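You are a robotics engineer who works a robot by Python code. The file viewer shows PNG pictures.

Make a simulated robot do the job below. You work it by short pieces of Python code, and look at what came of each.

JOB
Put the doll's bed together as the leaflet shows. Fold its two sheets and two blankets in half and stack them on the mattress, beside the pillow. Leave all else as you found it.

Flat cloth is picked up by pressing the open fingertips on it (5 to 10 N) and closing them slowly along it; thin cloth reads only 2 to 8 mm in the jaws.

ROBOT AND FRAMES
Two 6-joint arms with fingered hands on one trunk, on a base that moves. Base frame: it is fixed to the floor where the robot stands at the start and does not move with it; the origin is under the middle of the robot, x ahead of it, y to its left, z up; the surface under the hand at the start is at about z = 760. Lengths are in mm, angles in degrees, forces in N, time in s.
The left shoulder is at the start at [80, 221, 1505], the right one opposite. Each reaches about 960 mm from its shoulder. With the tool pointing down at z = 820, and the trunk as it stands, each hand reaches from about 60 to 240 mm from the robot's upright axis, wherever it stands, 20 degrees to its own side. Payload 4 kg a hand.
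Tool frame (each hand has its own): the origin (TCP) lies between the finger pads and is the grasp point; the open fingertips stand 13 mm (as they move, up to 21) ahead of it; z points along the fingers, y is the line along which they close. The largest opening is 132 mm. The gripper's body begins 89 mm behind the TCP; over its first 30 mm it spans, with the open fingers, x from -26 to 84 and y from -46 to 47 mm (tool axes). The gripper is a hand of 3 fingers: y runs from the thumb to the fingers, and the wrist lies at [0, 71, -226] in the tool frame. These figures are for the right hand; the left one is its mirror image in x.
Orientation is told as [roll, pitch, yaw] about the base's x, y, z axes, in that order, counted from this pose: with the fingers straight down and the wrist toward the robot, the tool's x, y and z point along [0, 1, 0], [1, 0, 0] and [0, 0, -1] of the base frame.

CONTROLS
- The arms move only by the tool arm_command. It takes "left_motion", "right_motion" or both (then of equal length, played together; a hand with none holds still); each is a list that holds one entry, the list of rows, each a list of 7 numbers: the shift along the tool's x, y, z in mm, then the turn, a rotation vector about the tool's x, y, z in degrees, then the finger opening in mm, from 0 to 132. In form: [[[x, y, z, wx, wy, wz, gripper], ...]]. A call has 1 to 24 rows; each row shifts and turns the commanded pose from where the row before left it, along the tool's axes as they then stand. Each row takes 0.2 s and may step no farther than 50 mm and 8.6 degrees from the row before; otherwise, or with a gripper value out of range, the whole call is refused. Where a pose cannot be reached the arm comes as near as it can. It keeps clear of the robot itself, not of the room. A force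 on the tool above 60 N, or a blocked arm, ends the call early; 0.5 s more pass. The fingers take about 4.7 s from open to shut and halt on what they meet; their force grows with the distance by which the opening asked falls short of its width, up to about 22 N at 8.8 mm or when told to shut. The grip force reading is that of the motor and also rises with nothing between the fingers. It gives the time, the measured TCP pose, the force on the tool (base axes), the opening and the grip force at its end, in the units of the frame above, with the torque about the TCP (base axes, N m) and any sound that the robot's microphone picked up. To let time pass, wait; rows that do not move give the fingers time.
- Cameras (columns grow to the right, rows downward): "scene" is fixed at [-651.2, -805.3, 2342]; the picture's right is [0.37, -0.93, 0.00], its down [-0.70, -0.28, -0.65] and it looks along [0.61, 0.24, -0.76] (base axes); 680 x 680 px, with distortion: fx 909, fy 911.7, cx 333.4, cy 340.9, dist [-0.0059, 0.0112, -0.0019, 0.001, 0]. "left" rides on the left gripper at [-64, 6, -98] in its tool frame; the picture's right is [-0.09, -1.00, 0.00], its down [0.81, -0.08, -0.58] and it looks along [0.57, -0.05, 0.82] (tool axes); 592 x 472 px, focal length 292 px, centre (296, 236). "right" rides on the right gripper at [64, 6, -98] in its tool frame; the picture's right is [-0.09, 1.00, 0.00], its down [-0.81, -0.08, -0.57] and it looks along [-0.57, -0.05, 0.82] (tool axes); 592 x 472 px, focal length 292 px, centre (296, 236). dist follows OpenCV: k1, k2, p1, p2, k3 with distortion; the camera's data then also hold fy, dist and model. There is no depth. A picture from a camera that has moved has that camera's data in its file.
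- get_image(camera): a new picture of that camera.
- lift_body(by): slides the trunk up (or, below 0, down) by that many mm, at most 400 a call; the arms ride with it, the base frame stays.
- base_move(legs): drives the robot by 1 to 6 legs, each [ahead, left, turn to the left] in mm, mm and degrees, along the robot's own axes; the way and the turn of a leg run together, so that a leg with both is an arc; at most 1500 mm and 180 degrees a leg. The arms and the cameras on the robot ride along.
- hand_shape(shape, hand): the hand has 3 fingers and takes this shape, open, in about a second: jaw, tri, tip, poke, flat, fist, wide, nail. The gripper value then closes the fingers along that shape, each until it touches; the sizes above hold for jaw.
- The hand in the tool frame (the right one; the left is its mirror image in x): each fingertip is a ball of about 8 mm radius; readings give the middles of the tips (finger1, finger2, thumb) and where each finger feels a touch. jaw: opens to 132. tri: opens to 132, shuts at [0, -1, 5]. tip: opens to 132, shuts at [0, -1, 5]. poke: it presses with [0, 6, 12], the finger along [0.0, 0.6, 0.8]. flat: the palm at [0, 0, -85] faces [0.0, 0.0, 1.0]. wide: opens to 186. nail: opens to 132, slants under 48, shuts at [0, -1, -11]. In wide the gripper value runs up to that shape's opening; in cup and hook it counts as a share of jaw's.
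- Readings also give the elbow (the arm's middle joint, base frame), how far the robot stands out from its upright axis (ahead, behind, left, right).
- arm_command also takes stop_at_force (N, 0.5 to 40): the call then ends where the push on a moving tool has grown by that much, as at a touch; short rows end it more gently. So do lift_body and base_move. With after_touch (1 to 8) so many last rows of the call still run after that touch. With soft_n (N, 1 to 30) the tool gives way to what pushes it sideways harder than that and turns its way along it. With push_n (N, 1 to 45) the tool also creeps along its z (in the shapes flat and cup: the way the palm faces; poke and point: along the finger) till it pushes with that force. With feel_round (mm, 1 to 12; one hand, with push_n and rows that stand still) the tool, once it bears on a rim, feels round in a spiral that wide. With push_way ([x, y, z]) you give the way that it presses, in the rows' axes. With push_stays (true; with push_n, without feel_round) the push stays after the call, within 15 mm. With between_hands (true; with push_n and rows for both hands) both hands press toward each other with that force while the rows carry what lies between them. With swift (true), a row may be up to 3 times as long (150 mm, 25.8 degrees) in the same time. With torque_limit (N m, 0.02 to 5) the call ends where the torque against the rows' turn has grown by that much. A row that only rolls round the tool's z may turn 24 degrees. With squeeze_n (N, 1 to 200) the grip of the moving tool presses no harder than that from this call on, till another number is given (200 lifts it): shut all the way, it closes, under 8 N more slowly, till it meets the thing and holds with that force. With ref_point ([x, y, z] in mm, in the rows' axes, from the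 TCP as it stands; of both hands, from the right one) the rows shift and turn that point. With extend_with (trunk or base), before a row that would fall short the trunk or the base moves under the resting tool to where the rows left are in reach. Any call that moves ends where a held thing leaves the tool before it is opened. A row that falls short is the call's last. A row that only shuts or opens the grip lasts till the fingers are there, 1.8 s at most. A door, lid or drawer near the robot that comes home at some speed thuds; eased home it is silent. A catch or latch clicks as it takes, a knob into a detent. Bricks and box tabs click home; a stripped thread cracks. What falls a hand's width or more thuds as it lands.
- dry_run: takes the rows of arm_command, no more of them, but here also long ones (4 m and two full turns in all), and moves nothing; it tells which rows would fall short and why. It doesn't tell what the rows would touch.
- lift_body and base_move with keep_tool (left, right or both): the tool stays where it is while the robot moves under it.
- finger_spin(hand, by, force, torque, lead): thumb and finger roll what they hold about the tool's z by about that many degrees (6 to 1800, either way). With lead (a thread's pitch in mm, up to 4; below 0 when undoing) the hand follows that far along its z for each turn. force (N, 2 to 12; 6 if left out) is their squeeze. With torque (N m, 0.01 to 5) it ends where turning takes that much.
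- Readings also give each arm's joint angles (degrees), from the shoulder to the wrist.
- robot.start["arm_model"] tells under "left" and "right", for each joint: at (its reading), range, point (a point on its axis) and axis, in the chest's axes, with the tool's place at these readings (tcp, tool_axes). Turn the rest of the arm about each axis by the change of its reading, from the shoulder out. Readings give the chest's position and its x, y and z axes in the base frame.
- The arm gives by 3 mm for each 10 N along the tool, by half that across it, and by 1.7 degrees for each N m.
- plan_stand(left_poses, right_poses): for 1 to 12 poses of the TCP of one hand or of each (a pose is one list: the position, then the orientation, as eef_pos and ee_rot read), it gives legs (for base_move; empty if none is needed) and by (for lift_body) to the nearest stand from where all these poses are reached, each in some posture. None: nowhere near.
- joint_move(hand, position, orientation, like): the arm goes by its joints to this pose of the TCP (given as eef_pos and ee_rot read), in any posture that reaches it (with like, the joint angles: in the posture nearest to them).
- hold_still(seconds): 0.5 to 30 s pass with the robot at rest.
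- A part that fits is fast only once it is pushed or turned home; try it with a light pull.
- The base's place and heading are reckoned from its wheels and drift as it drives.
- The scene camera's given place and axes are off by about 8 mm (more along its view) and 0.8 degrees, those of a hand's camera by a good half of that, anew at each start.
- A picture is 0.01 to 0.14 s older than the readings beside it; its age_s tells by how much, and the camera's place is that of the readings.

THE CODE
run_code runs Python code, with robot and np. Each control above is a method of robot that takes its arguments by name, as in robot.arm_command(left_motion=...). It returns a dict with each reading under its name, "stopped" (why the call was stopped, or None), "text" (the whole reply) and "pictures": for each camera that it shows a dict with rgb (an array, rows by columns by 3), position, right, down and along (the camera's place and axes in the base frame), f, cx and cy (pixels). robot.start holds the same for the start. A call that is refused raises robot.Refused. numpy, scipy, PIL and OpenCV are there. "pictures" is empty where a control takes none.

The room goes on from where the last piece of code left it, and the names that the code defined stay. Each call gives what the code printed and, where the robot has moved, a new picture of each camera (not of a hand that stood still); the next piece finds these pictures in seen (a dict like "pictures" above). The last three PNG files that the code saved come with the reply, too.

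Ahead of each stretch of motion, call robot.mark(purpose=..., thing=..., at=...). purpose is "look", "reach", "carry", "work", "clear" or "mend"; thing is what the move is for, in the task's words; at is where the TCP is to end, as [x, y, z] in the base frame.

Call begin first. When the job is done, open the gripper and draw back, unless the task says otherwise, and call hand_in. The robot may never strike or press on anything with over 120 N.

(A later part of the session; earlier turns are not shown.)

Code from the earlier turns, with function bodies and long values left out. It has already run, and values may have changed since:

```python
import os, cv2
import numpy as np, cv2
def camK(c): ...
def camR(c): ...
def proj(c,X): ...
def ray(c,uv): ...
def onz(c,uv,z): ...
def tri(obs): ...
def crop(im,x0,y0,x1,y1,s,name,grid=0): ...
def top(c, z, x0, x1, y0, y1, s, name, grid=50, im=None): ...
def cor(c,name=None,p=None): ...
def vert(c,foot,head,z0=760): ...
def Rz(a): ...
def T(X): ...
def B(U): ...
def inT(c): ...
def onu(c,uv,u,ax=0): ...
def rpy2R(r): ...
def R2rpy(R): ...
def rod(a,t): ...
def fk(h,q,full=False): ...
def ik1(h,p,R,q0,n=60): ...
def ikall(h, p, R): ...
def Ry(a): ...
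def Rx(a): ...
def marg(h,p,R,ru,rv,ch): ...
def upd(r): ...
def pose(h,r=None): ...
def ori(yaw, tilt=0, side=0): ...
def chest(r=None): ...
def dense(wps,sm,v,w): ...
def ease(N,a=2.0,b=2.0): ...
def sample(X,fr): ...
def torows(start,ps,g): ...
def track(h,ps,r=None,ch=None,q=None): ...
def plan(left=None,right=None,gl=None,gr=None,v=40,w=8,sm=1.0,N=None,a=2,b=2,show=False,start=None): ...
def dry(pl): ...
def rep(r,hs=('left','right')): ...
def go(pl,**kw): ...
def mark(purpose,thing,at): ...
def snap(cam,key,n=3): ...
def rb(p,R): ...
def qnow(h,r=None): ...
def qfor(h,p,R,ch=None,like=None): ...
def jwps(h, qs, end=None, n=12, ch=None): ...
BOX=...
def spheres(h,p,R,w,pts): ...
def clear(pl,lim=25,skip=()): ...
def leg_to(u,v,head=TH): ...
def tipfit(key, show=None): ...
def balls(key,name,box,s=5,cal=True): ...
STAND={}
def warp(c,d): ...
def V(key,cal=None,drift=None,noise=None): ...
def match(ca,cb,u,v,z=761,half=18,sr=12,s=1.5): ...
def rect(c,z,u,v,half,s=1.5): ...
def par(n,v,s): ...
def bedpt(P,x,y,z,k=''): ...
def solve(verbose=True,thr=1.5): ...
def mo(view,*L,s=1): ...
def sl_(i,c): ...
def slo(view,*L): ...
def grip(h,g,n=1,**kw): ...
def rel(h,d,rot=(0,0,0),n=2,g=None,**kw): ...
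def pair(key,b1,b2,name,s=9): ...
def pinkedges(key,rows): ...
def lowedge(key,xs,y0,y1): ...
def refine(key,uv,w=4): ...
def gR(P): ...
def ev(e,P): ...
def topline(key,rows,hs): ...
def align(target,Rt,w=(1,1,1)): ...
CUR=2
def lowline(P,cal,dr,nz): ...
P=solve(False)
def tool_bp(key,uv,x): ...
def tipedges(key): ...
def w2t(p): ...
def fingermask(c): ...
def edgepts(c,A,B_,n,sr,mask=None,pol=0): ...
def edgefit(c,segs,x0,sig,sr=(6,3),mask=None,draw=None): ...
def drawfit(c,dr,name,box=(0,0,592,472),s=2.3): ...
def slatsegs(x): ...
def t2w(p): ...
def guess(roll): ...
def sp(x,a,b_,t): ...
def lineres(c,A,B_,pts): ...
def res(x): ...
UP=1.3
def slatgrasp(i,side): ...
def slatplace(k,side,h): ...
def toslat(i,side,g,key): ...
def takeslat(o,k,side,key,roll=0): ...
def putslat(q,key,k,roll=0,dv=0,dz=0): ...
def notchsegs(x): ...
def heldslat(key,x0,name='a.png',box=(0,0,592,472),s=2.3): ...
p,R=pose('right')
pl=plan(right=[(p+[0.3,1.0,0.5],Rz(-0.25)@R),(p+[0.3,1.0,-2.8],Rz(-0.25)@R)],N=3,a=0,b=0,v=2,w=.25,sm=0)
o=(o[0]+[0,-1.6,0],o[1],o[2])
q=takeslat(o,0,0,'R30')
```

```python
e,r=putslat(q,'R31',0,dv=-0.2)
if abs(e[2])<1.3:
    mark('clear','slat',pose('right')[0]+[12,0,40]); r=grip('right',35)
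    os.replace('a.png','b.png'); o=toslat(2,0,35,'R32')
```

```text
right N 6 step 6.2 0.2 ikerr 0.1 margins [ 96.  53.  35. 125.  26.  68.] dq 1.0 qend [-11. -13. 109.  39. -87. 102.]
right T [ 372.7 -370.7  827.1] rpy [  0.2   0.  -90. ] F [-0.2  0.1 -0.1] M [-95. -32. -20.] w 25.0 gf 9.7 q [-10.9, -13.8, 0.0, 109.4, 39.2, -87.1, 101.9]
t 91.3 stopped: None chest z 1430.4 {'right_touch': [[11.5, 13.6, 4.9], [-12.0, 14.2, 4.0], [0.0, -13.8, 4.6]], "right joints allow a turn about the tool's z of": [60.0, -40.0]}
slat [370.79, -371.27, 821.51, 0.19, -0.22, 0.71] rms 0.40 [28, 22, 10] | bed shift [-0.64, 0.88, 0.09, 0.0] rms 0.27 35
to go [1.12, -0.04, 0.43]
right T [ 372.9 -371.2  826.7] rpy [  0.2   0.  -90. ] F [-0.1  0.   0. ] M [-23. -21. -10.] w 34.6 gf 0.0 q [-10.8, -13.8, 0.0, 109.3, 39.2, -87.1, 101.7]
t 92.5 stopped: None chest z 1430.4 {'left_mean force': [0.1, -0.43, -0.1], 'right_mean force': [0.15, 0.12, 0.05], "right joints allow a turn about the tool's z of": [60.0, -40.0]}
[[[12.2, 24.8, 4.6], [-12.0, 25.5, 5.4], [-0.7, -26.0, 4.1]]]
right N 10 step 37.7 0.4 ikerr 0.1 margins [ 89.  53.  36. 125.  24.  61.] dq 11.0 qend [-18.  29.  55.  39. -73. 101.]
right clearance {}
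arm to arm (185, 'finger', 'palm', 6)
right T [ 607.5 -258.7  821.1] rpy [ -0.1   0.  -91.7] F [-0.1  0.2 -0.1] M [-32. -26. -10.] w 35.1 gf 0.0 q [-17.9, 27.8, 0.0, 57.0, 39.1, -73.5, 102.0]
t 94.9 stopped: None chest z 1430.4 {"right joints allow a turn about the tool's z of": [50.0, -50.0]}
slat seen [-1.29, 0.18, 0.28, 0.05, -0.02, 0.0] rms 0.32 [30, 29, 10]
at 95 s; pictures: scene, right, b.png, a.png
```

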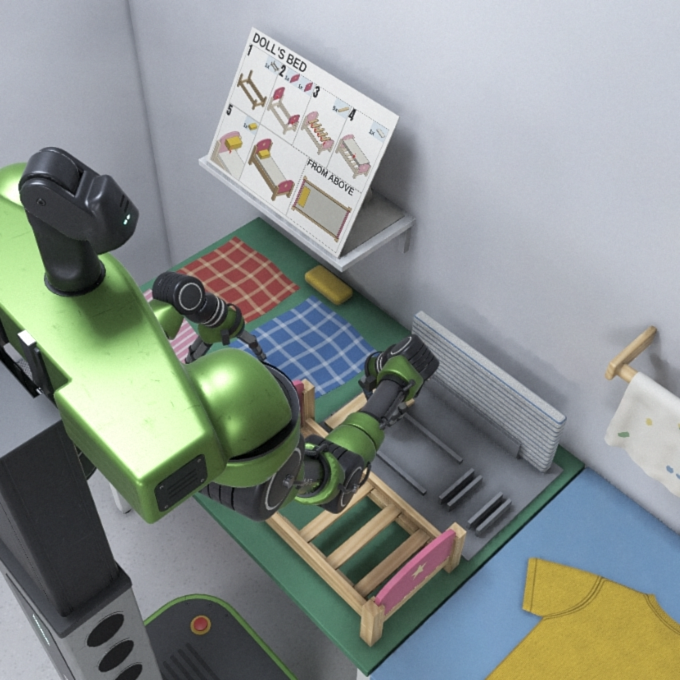

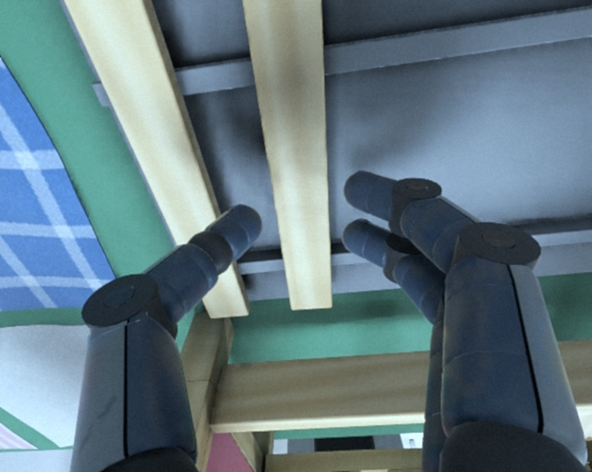

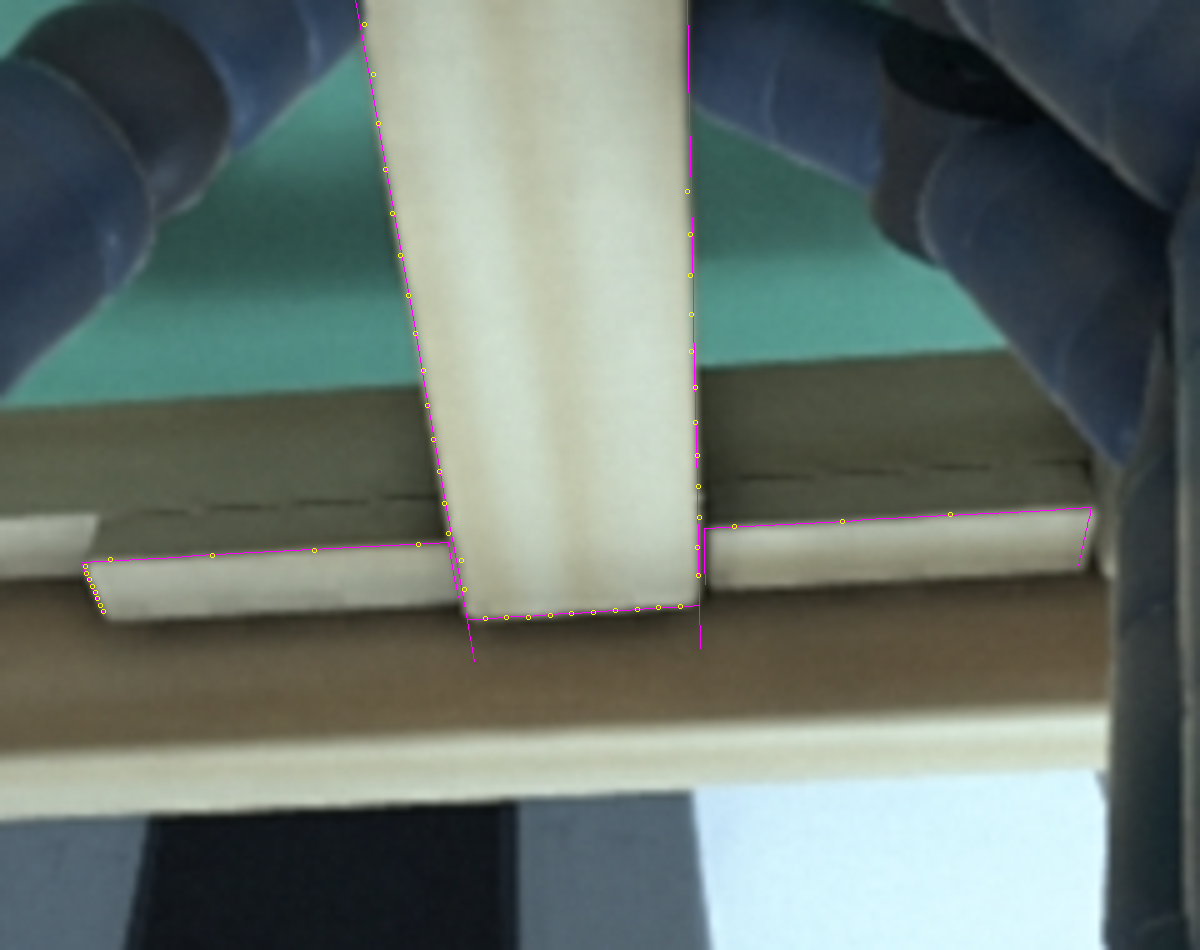

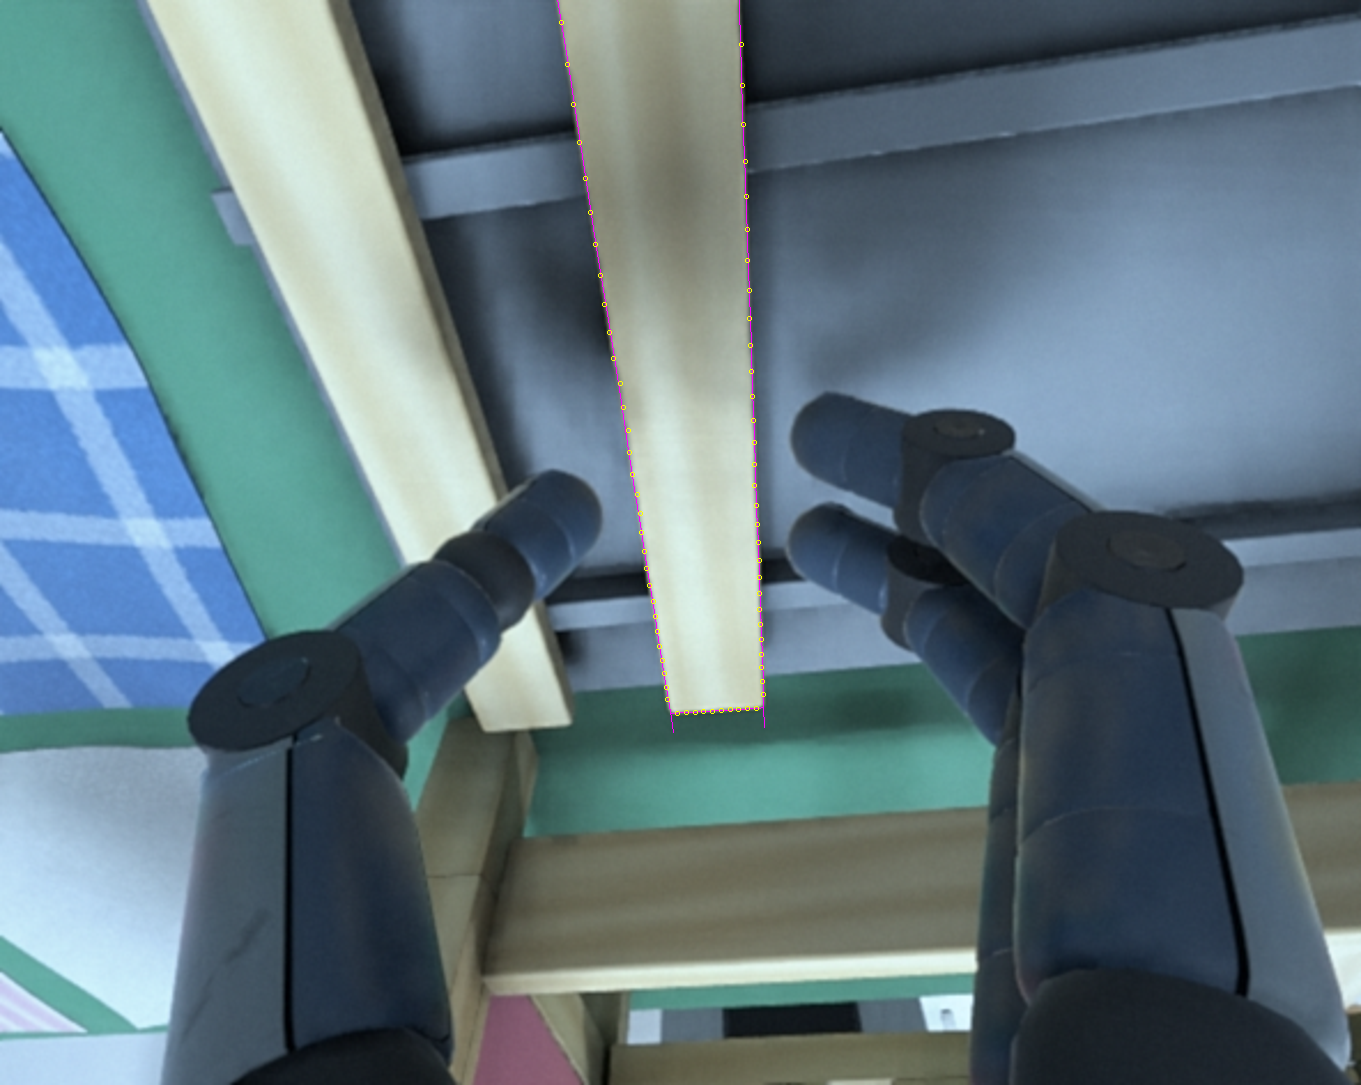

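```python
q=takeslat(o,1,0,'R33')
if q is not None and np.abs(q[0][:2]).max()<3 and abs(q[1])<1:
    os.replace('a.png','b.png'); e,r=putslat(q,'R34',1,dv=-0.2)
```

```text
right N 3 step 15.8 0.1 ikerr 0.1 margins [ 89.  94.  45. 123.  44.  72.] dq 4.0 qend [-18.  30.  47.  41. -68.  97.]
right T [ 607.3 -258.3  789.8] rpy [ -0.2   0.  -91.9] F [-0.3  0.3 -0.2] M [-51. -34.   0.] w 35.1 gf 0.1 q [-17.9, 29.7, 0.0, 48.6, 40.6, -68.5, 97.6]
t 95.9 stopped: None chest z 1430.4 {"right joints allow a turn about the tool's z of": [50.0, -30.0]}
right T [ 607.4 -258.5  789.7] rpy [ -0.1   0.  -91.8] F [-0.2  0.   0. ] M [ -1. -22.   0.] w 26.3 gf 10.3 q [-17.9, 29.6, 0.0, 48.7, 40.6, -68.4, 97.5]
t 96.9 stopped: None chest z 1430.4 {'left_mean force': [0.18, -0.48, -0.12], 'right_mean force': [-0.15, 0.21, 0.1], 'right_touch': [[11.0, 13.4, 5.3], [-12.1, 13.9, 4.5], [0.2, -13.3, 4.3]], "right joints allow a turn about the tool's z of": [50.0, -30.0]}
[[[11.5, 19.6, 4.6], [-11.6, 20.0, 4.9], [-0.1, -21.1, 3.8]]]
right N 11 step 35.6 0.3 ikerr 0.1 margins [ 83.  56.  37. 124.  28.  57.] dq 9.0 qend [-24. -10. 110.  36. -83. 115.]
right clearance {}
arm to arm (168, 'finger', 'palm', 5)
right T [ 371.9 -298.2  850.9] rpy [  0.3   0.1 -90. ] F [-0.6  0.4 -0.4] M [-52. -79. -10.] w 25.5 gf 10.2 q [-24.1, -10.5, 0.0, 110.5, 36.3, -82.5, 114.8]
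t 99.6 stopped: None chest z 1430.4 {'right_touch': [[11.4, 14.6, 5.1], [-11.5, 13.8, 4.6], [-0.7, -15.0, 4.2]], "right joints allow a turn about the tool's z of": [50.0, -50.0]}
slat [367.73, -298.34, 845.55, 0.15, -1.48, -0.21] rms 0.32 [27, 22, 10] | bed shift [-0.87, 0.78, 0.01, 0.0] rms 0.46 13
to go [3.74, 0.88, -23.69] yaw 0.01 guess [ 372.5 -297.8  846.4   -0.     0.     0. ]
at 100 s; pictures: scene, right, a.png
```

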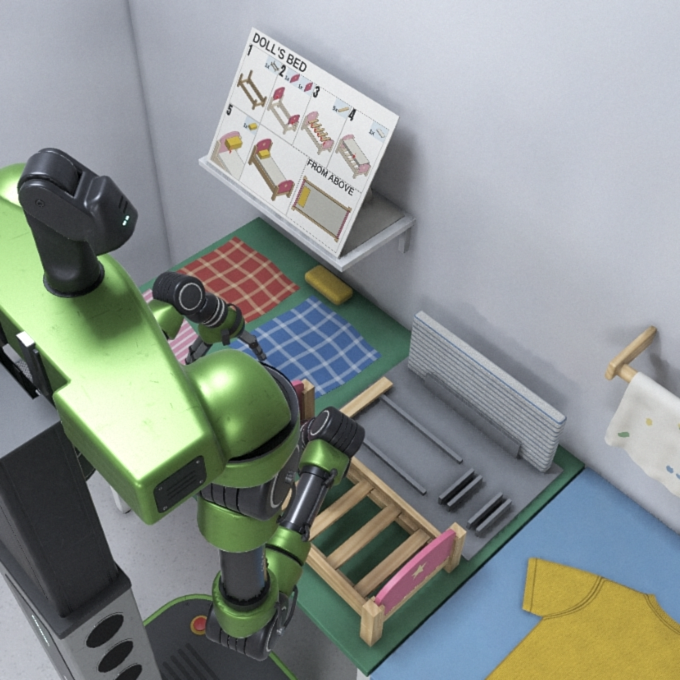

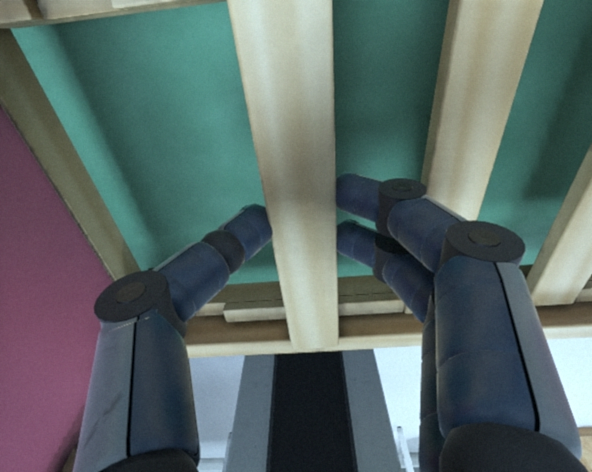

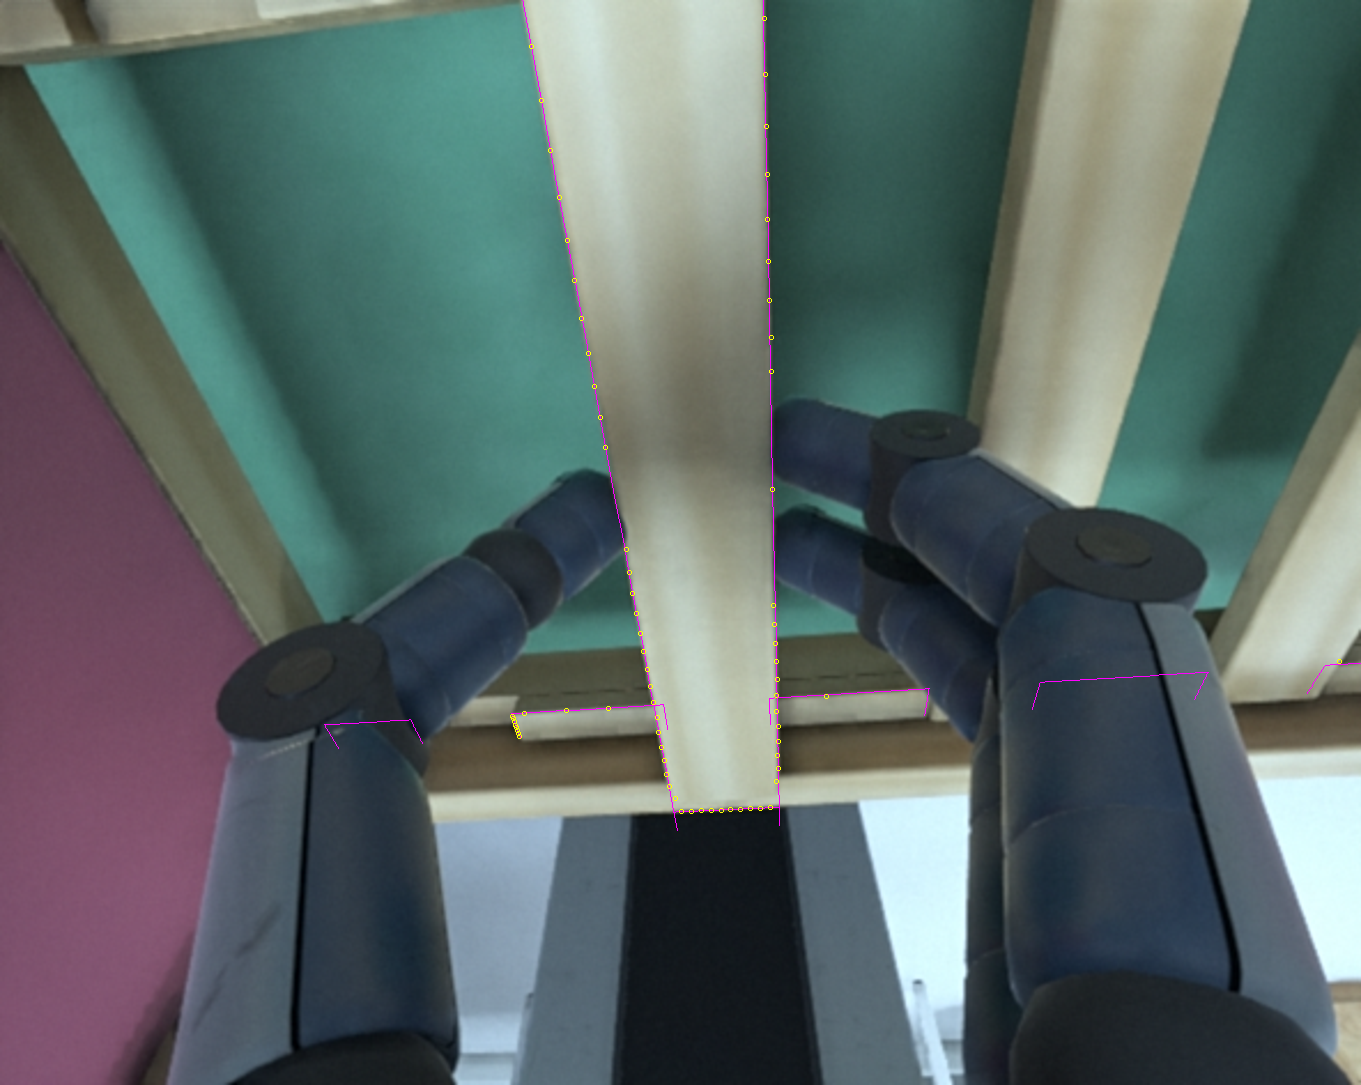

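```python
q=(np.array([1.9,q[0][1],-24.0]),q[1],q[2]); e,r=putslat(q,'R34',1,dv=-0.2)
```

```text
right N 6 step 6.1 0.0 ikerr 0.1 margins [ 83.  56.  38. 127.  33.  58.] dq 1.0 qend [-24. -10. 106.  37. -79. 112.]
right T [ 372.9 -297.9  835. ] rpy [  0.2   0.1 -90.2] F [-2.   0.4 -1.3] M [-12. -71. -30.] w 26.0 gf 10.2 q [-24.0, -10.4, 0.0, 107.7, 36.5, -80.4, 113.3]
t 101.2 stopped: stopped in row 5 (right hand): the force on the tool changed by as much as was asked; the commanded pose now lies on the row's line, as far along as the tool got chest z 1430.4 {'right_touch': [[10.6, 14.4, 5.2], [-11.9, 14.4, 5.0], [-1.0, -14.5, 3.6]], "right joints allow a turn about the tool's z of": [50.0, -50.0], 'stopped in row 5 (right hand)': "the force on the tool changed by as much as was asked; the commanded pose now lies on the row's line, as far along as the tool got"}
slat [371.49, -297.79, 829.58, 0.17, -1.13, 1.28] rms 0.17 [27, 23, 10] | bed shift [-1.19, 0.87, 0.01, 0.0] rms 0.15 13
to go [-0.34, 0.41, -7.72]
at 101 s; pictures: scene, right, a.png
```

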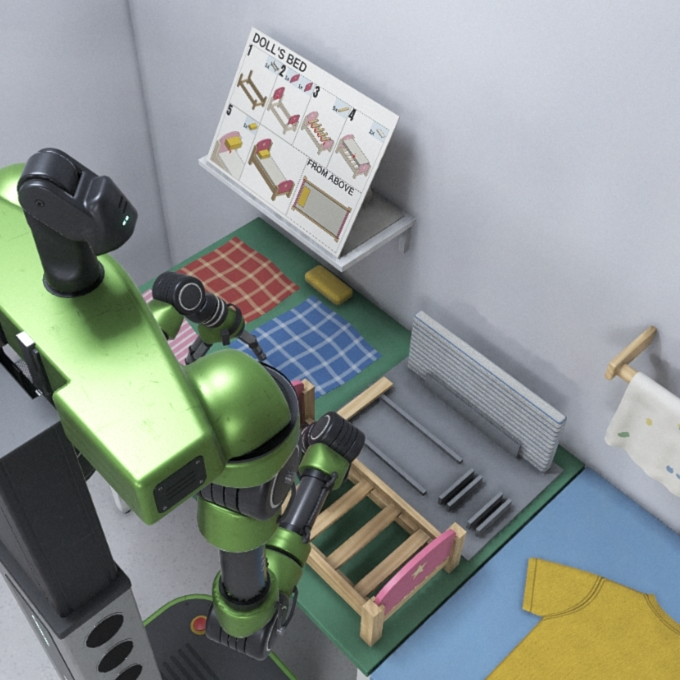

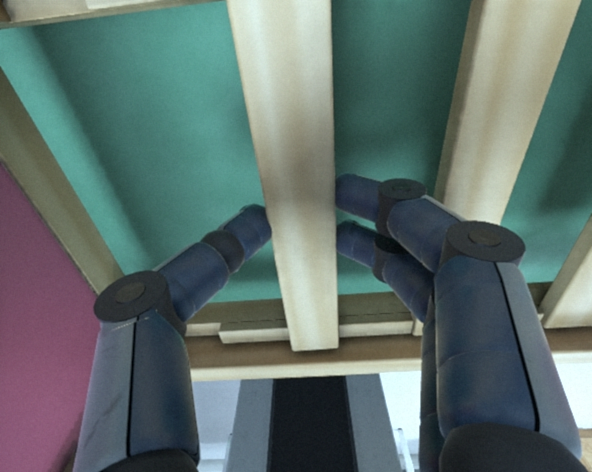

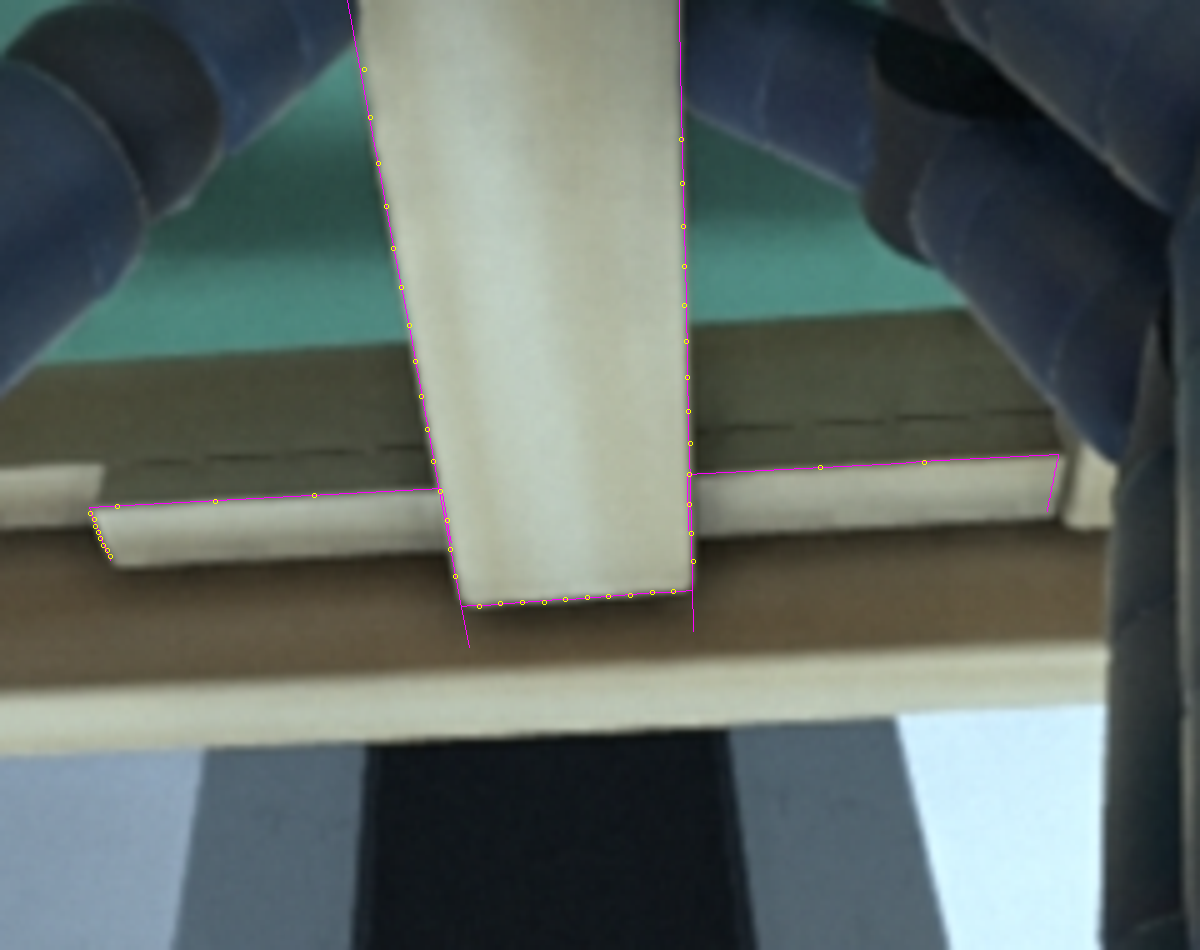

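```python
p,R=pose('right'); mark('carry','slat',p+[-1,0,-8])
pl=plan(right=[(p+[-1.0,0.2,-1],R),(p+[-1.0,0.2,-8.2],R)],N=4,a=0,b=2,v=2,sm=0); r=go(pl,stop_at_force=3.5)
snap('right','R35'); STAND['R35']=CUR
x,y=heldslat('R35',guess(0)-[0,0,UP,0,0,0],'b.png',(200,230,440,420),5); e=ev('b(0,1*pitch,zN+st/2)',P)+y[:3]-x[:3]; print(e)
if abs(e[2])<1.3 and abs(x[4])<1:
    mark('clear','slat',pose('right')[0]+[12,0,40]); r=grip('right',36)
    o=toslat(1,3,36,'R36')
```

```text
right N 4 step 2.9 0.0 ikerr 0.0 margins [ 83.  56.  40. 127.  35.  59.] dq 0.0 qend [-24. -10. 106.  37. -79. 112.]
right T [ 372.2 -297.5  827.2] rpy [  0.2   0.1 -90. ] F [-0.2  0.2  0.7] M [-17.  14.   0.] w 25.7 gf 9.7 q [-24.1, -10.4, 0.0, 106.5, 36.7, -79.4, 112.6]
t 102.6 stopped: None chest z 1430.4 {'right_touch': [[10.9, 14.2, 4.9], [-11.7, 14.6, 5.1], [0.1, -13.6, 3.2]], "right joints allow a turn about the tool's z of": [50.0, -50.0]}
slat [370.87, -297.5, 821.85, -0.02, -0.15, 0.84] rms 0.26 [27, 23, 10] | bed shift [-1.06, 0.8, 0.01, -0.0] rms 0.12 15
[0.4 0.1 0. ]
right T [ 372.3 -297.7  827. ] rpy [  0.2   0.1 -90.2] F [-0.2 -0.1 -0.2] M [ 17. -14. -10.] w 36.1 gf 0.1 q [-24.1, -10.5, 0.0, 106.5, 36.7, -79.3, 112.5]
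t 103.7 stopped: None chest z 1430.4 {'left_mean force': [0.08, -0.4, -0.09], 'right_mean force': [-0.1, 0.29, 0.4], "right joints allow a turn about the tool's z of": [50.0, -50.0]}
[[[12.8, 25.7, 5.3], [-12.1, 26.2, 4.6], [-0.1, -25.5, 3.8]]]
right N 10 step 37.0 0.7 ikerr 0.1 margins [ 83.  57.  39. 121.  31.  56.] dq 12.0 qend [-22.  33.  47.  43. -68. 100.]
right clearance {}
arm to arm (132, 'finger', 'palm', 5)
right T [ 605.8 -196.5  821.2] rpy [  0.    2.8 -89.7] F [-0.4 -0.2 -0.4] M [ 25. -55. -10.] w 37.4 gf 0.2 q [-22.8, 32.2, 0.0, 49.2, 42.4, -68.4, 100.8]
t 106.3 stopped: None chest z 1430.4 {"right joints allow a turn about the tool's z of": [50.0, -30.0]}
slat seen [-1.51, 0.11, 0.22, 0.03, -0.02, 0.0] rms 0.28 [30, 29, 10]
at 106 s; pictures: scene, right, b.png, a.png
```

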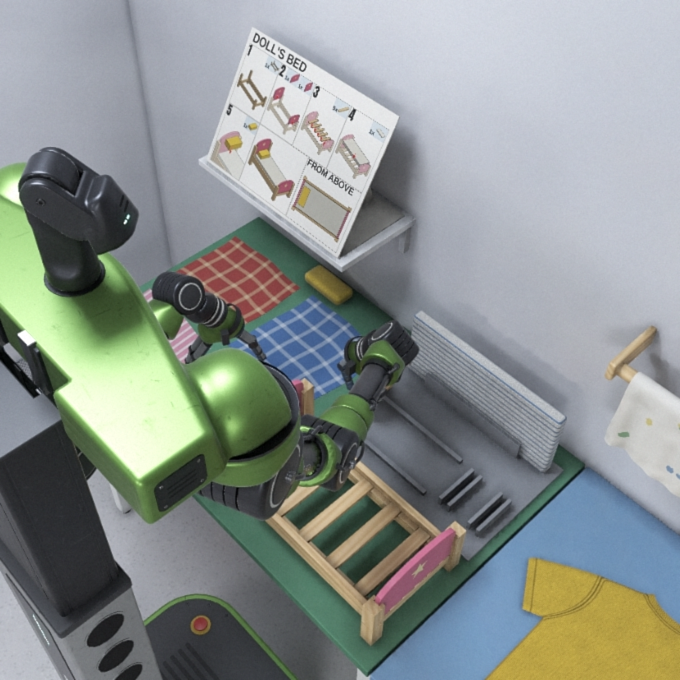

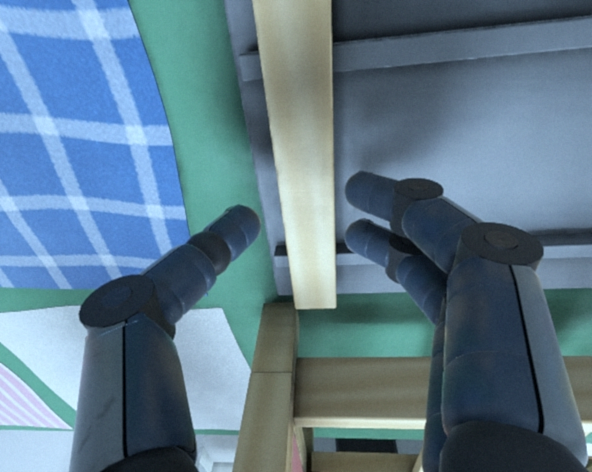

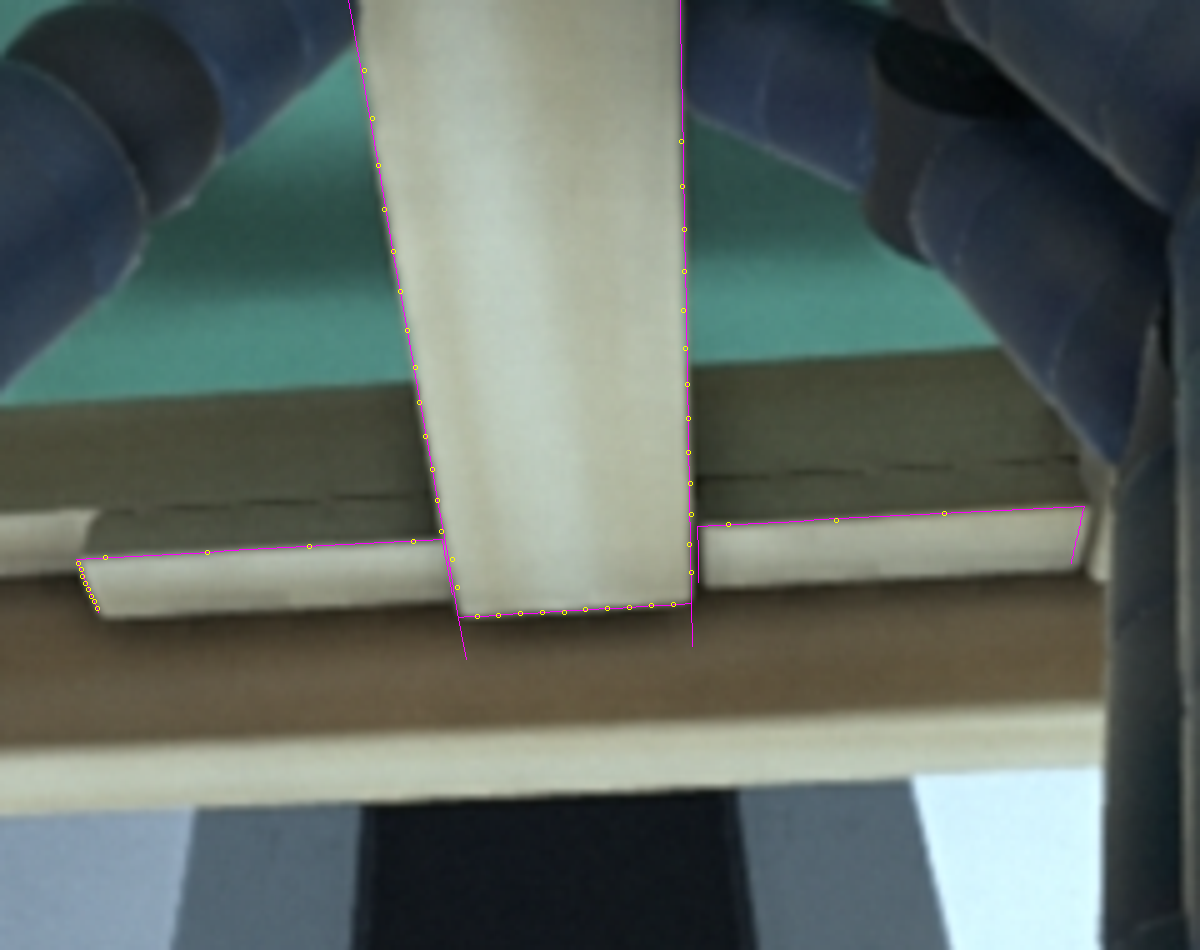

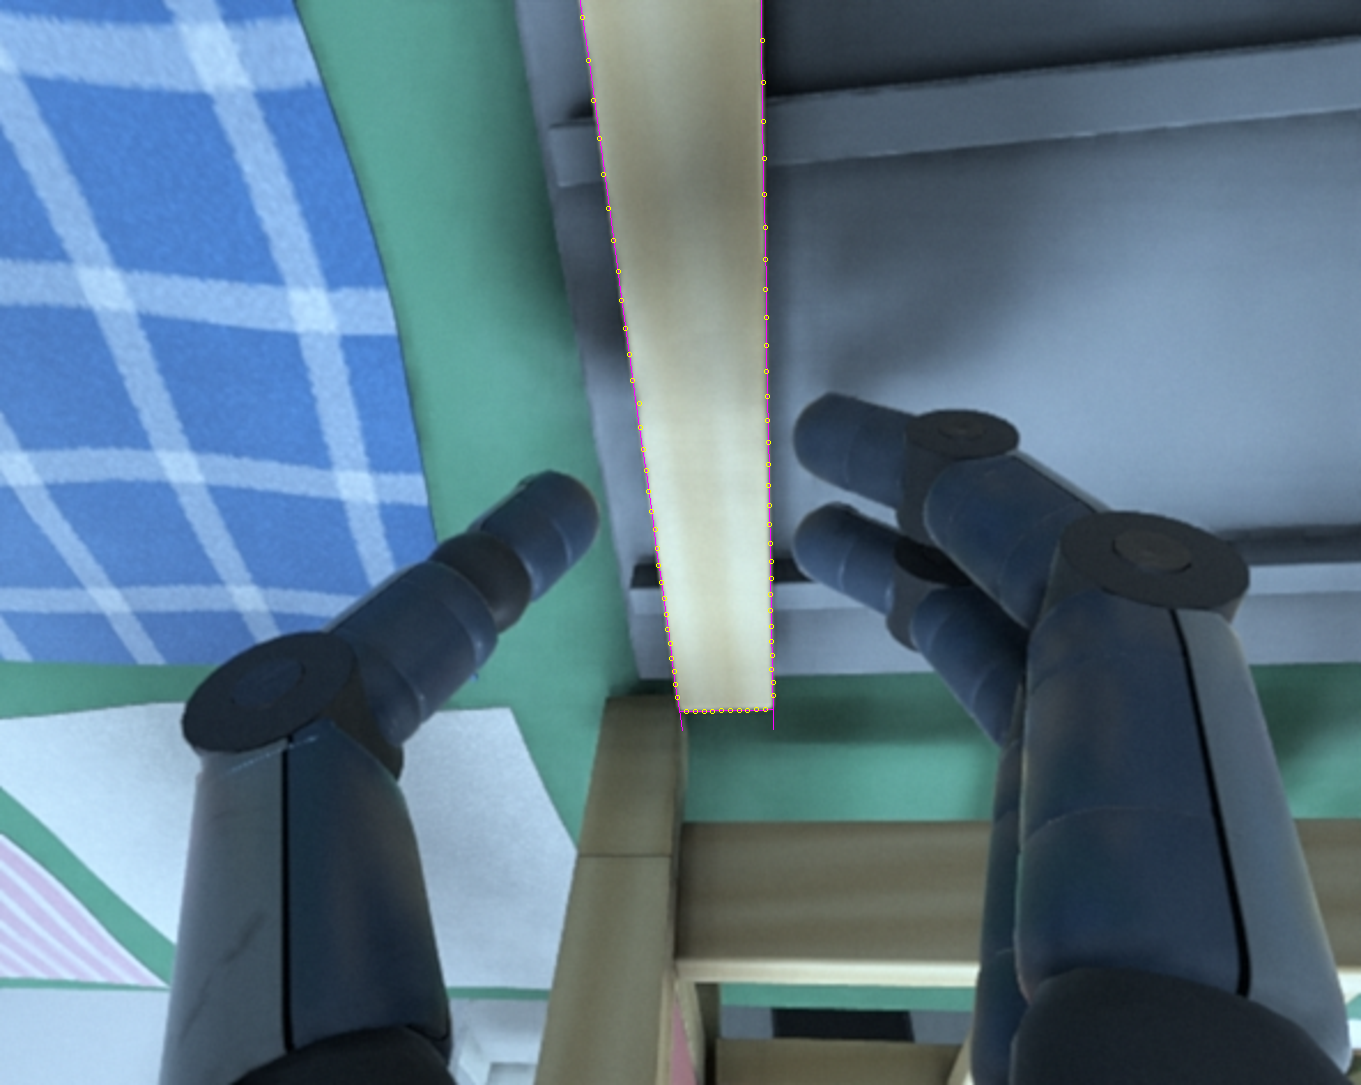

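```python
def spheres(h,p,R,w,pts):
    s=1 if h=='right' else -1; L=[]
    for x,sg in ((12,1),(-12,1),(0,-1)):
        y=w/2+8; J=[np.array([x,sg*y,4.5]),np.array([x,sg*(y+17*(1-y/85)),-16]),np.array([x,sg*(36.5+y*.46),-47]),np.array([x,sg*33,-89.])]
        for a,b_ in zip(J[:-1],J[1:]):
            for t in (0,.33,.66): L.append((a+(b_-a)*t,8 if a is J[0] else 10,'finger'))
    L+=[((0,18,-112),30,'palm'),((0,-18,-112),30,'palm'),((s*64,6,-108),24,'cam'),((0,5,-150),45,'flange'),((0,38,-187),45,'flange')]
    O=[(p+R@np.array(c,float),r,n) for c,r,n in L]
    O.append((pts[4],58,'wrist'))
    for t in (.2,.4,.6,.8,1): O.append((pts[4]+(pts[2]-pts[4])*t,55+10*t,'forearm'))
    return O
BOX.update(postHN=([253,-183.5,760],[281,-155,929]),postHF=([463,-183,760],[491,-155,929]),postFN=([254,-589,760],[282,-561,884]),postFF=([464,-589,760],[492,-561,884]),railN=([268,-561,790],[280.5,-183,839]),railF=([464.5,-561,790],[477,-183,839]),hboard=([274,-175.3,818],[470,-163,975]))
UP=0.5; tp,tR=slatgrasp(1,3); tp=tp+[-1.0,.1,0]
mark('reach','slat',tp)
pl=plan(right=[(tp,tR)],N=3,a=1,b=2); r=go(pl)
r=grip('right',0,squeeze_n=10); G=pose('right')
tp,tR=slatplace(2,11,25); tp=tp+[-0.3,-0.2,0]
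pl=plan(right=[(G[0]+[0,-5,45],None),([590,-243,868],tR),([405,-243,868],tR),(tp,tR)],v=36,sm=.5,gr=0)
for row in pl['right']['rows']: row[6]=27
clear(pl,14)
for row in pl['right']['rows']: row[6]=0
print(np.array([p for p,R in pl['right']['ps']]))
d=robot.dry_run(right_motion=[pl['right']['rows']]); print(d['text'])
```

```text
right N 3 step 16.3 0.1 ikerr 0.2 margins [ 84.  88.  35. 119.  49.  74.] dq 6.0 qend [-23.  36.  37.  45. -62.  94.]
right T [ 605.4 -198.3  787.5] rpy [  0.    2.7 -89.7] F [ 0.   0.  -0.3] M [18.  8. 10.] w 37.4 gf 0.0 q [-22.7, 35.0, 0.0, 38.4, 44.9, -62.7, 94.7]
t 107.3 stopped: None chest z 1430.4 {"right joints allow a turn about the tool's z of": [50.0, -10.0]}
right T [ 605.7 -198.1  787.8] rpy [  0.    2.7 -89.7] F [-0.3 -0.   0.1] M [  7. -41.   0.] w 25.2 gf 10.6 q [-22.7, 35.0, 0.0, 38.4, 44.9, -62.7, 94.7]
t 108.8 stopped: None chest z 1430.4 {'left_mean force': [0.2, -0.34, 0.11], 'right_mean force': [-0.05, 0.02, -0.22], 'right_touch': [[11.2, 14.5, 4.8], [-12.3, 13.7, 4.9], [0.0, -13.7, 3.2]], "right joints allow a turn about the tool's z of": [50.0, -10.0]}
[[[12.3, 20.4, 5.4], [-12.5, 19.3, 4.6], [-0.4, -20.9, 3.1]]]
right N 12 step 32.7 3.9 ikerr 0.1 margins [ 78.  58.  38. 115.  34.  57.] dq 11.0 qend [-29.  -8. 105.  46. -73. 115.]
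right clearance {'postHF': (13, 'finger', 7), 'railF': (12, 'finger', 7), 'hboard': (4, 'finger', 11)}
arm to arm (139, 'finger', 'finger', 7)
[[ 605.6 -199.1  795.9]
 [ 604.9 -203.3  819.4]
 [ 599.5 -218.2  845. ]
 [ 586.5 -236.8  862.5]
 [ 559.7 -242.7  867.8]
 [ 527.3 -243.   868. ]
 [ 494.6 -243.   868. ]
 [ 461.9 -243.   868. ]
 [ 429.3 -242.7  867.7]
 [ 398.7 -237.9  863.2]
 [ 378.  -229.   854.9]
 [ 371.3 -225.7  851.8]]
every row is in reach
right fingertips at the last pose, as now bent (base frame): [[248.0, -381.0, 844.0], [226.0, -371.0, 844.0], [253.0, -340.0, 854.0]]
at 109 s; pictures: scene, right
```

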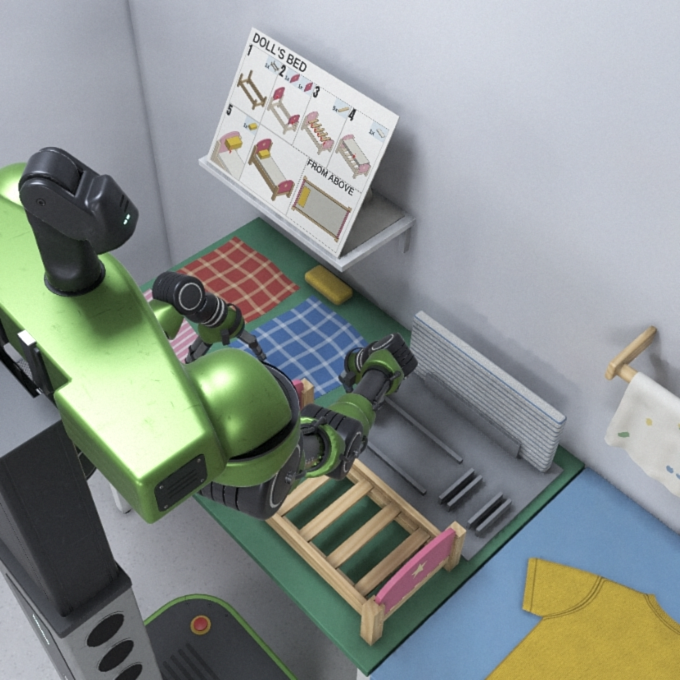

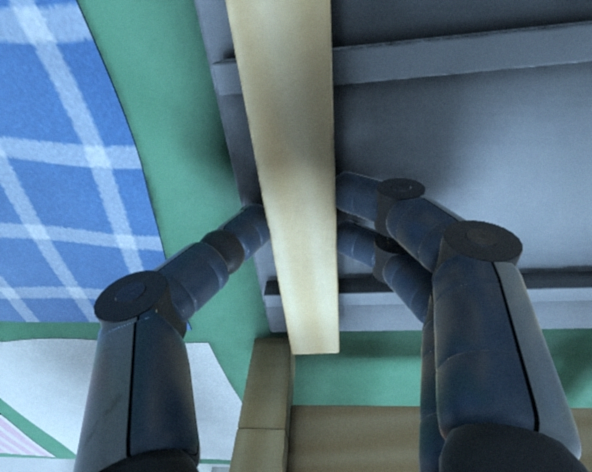

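```python
mark('carry','slat',tp-[0,0,23]); r=go(pl); snap('right','R37'); STAND['R37']=CUR
g0=guess(9); g0[3]=0.2; g0[0]-=0.8
x,y=heldslat('R37',g0); t=ev('b(0,2*pitch,zN+st/2)',P)+y[:3]; print('to go',(t-x[:3]).round(2).tolist(),'guess',g0)
```

```text
right T [ 371.2 -226.2  852.5] rpy [ -0.2  11.3 -89.8] F [ 0.3 -0.6 -0.8] M [136.  40.  20.] w 25.2 gf 10.1 q [-28.7, -8.4, 0.0, 105.8, 45.8, -73.3, 114.6]
t 111.7 stopped: None chest z 1430.4 {'right_touch': [[11.1, 15.0, 4.8], [-11.5, 14.5, 4.9], [0.8, -14.2, 3.4]], "right joints allow a turn about the tool's z of": [40.0, -60.0]}
slat [369.52, -225.4, 848.7, 0.72, 0.26, 9.99] rms 0.33 [27, 23, 10] | bed shift [-0.92, 1.77, 0.01, 0.0] rms 0.25 11
to go [1.7, 2.88, -26.84] guess [ 370.9 -224.9  848.1    0.2    0.     9. ]
at 112 s; pictures: scene, right, a.png
```

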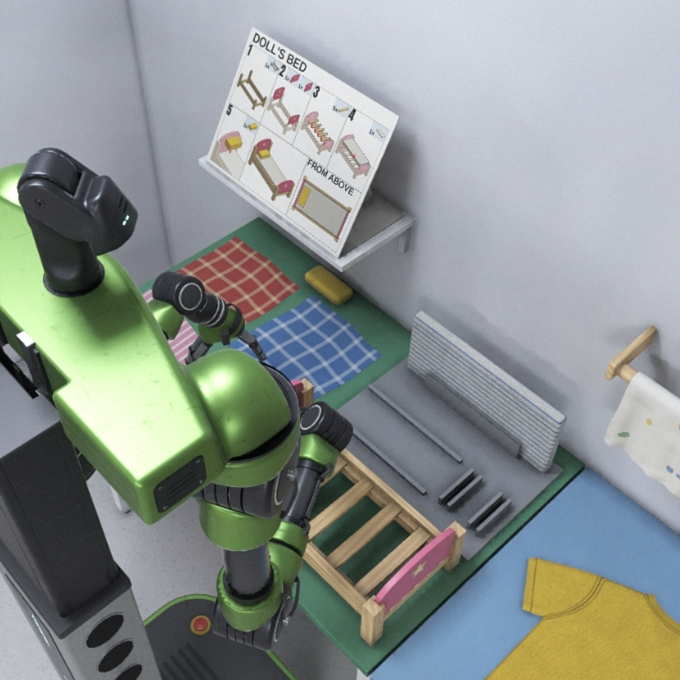

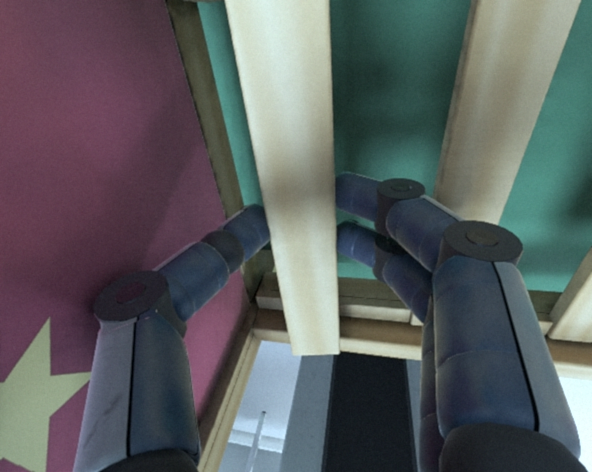

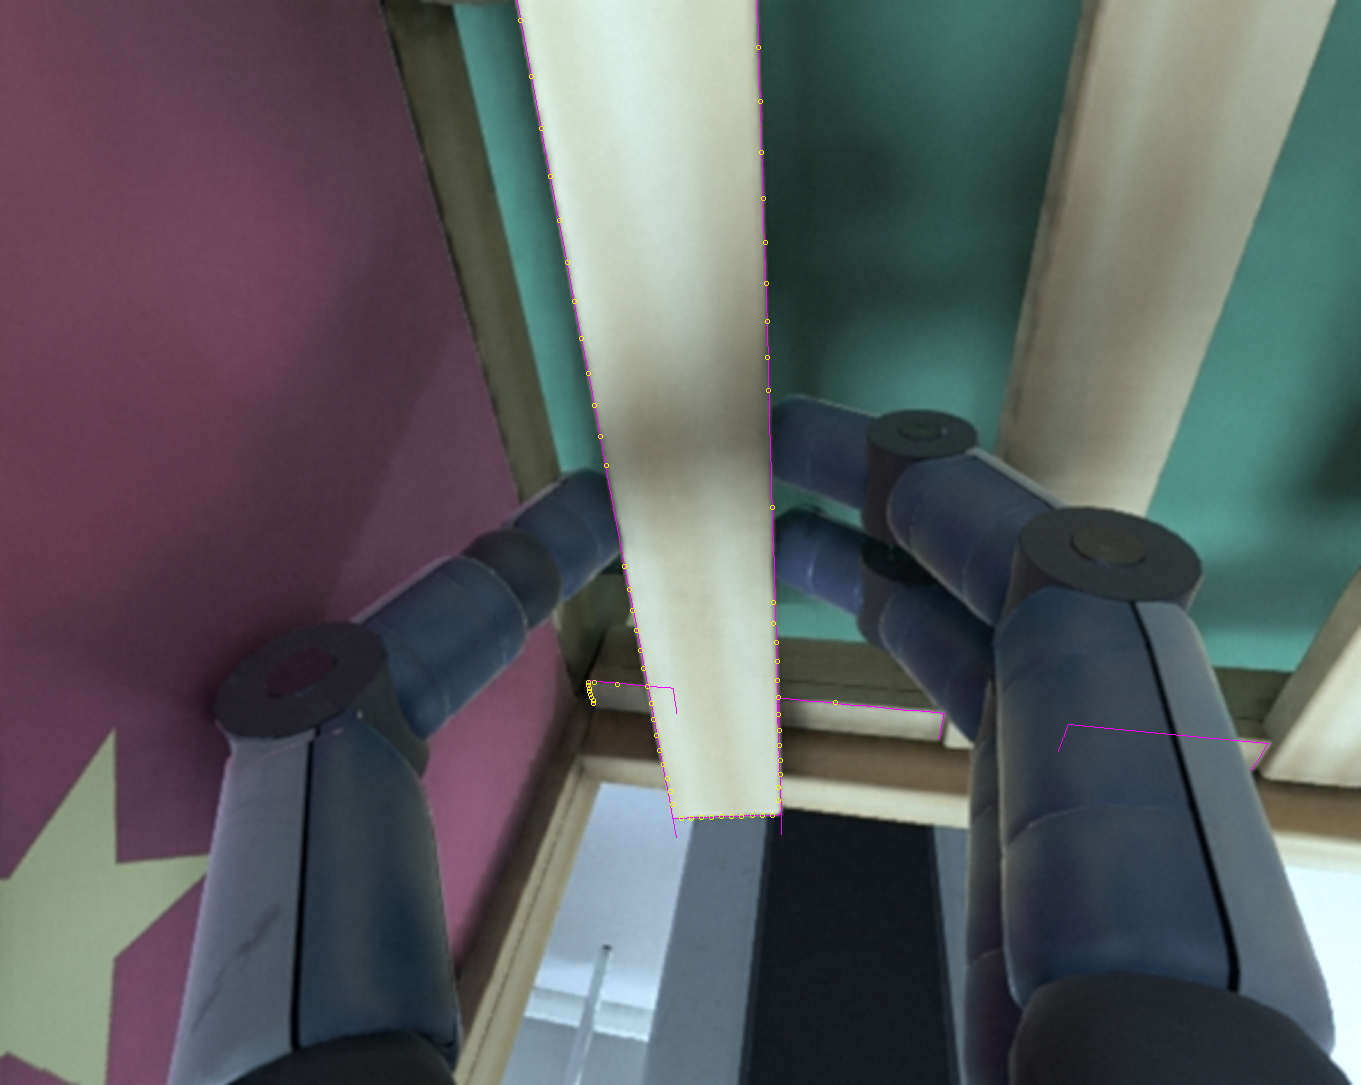

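```python
x,y=heldslat('R37',g0,'a.png',(235,270,435,370),7); x,y=heldslat('R37',g0,'b.png',(500,290,592,360),10)
```

```text
slat [369.52, -225.4, 848.7, 0.72, 0.26, 9.99] rms 0.33 [27, 23, 10] | bed shift [-0.92, 1.77, 0.01, 0.0] rms 0.25 11
slat [369.52, -225.4, 848.7, 0.72, 0.26, 9.99] rms 0.33 [27, 23, 10] | bed shift [-0.92, 1.77, 0.01, 0.0] rms 0.25 11
at 112 s; pictures: a.png, b.png
```

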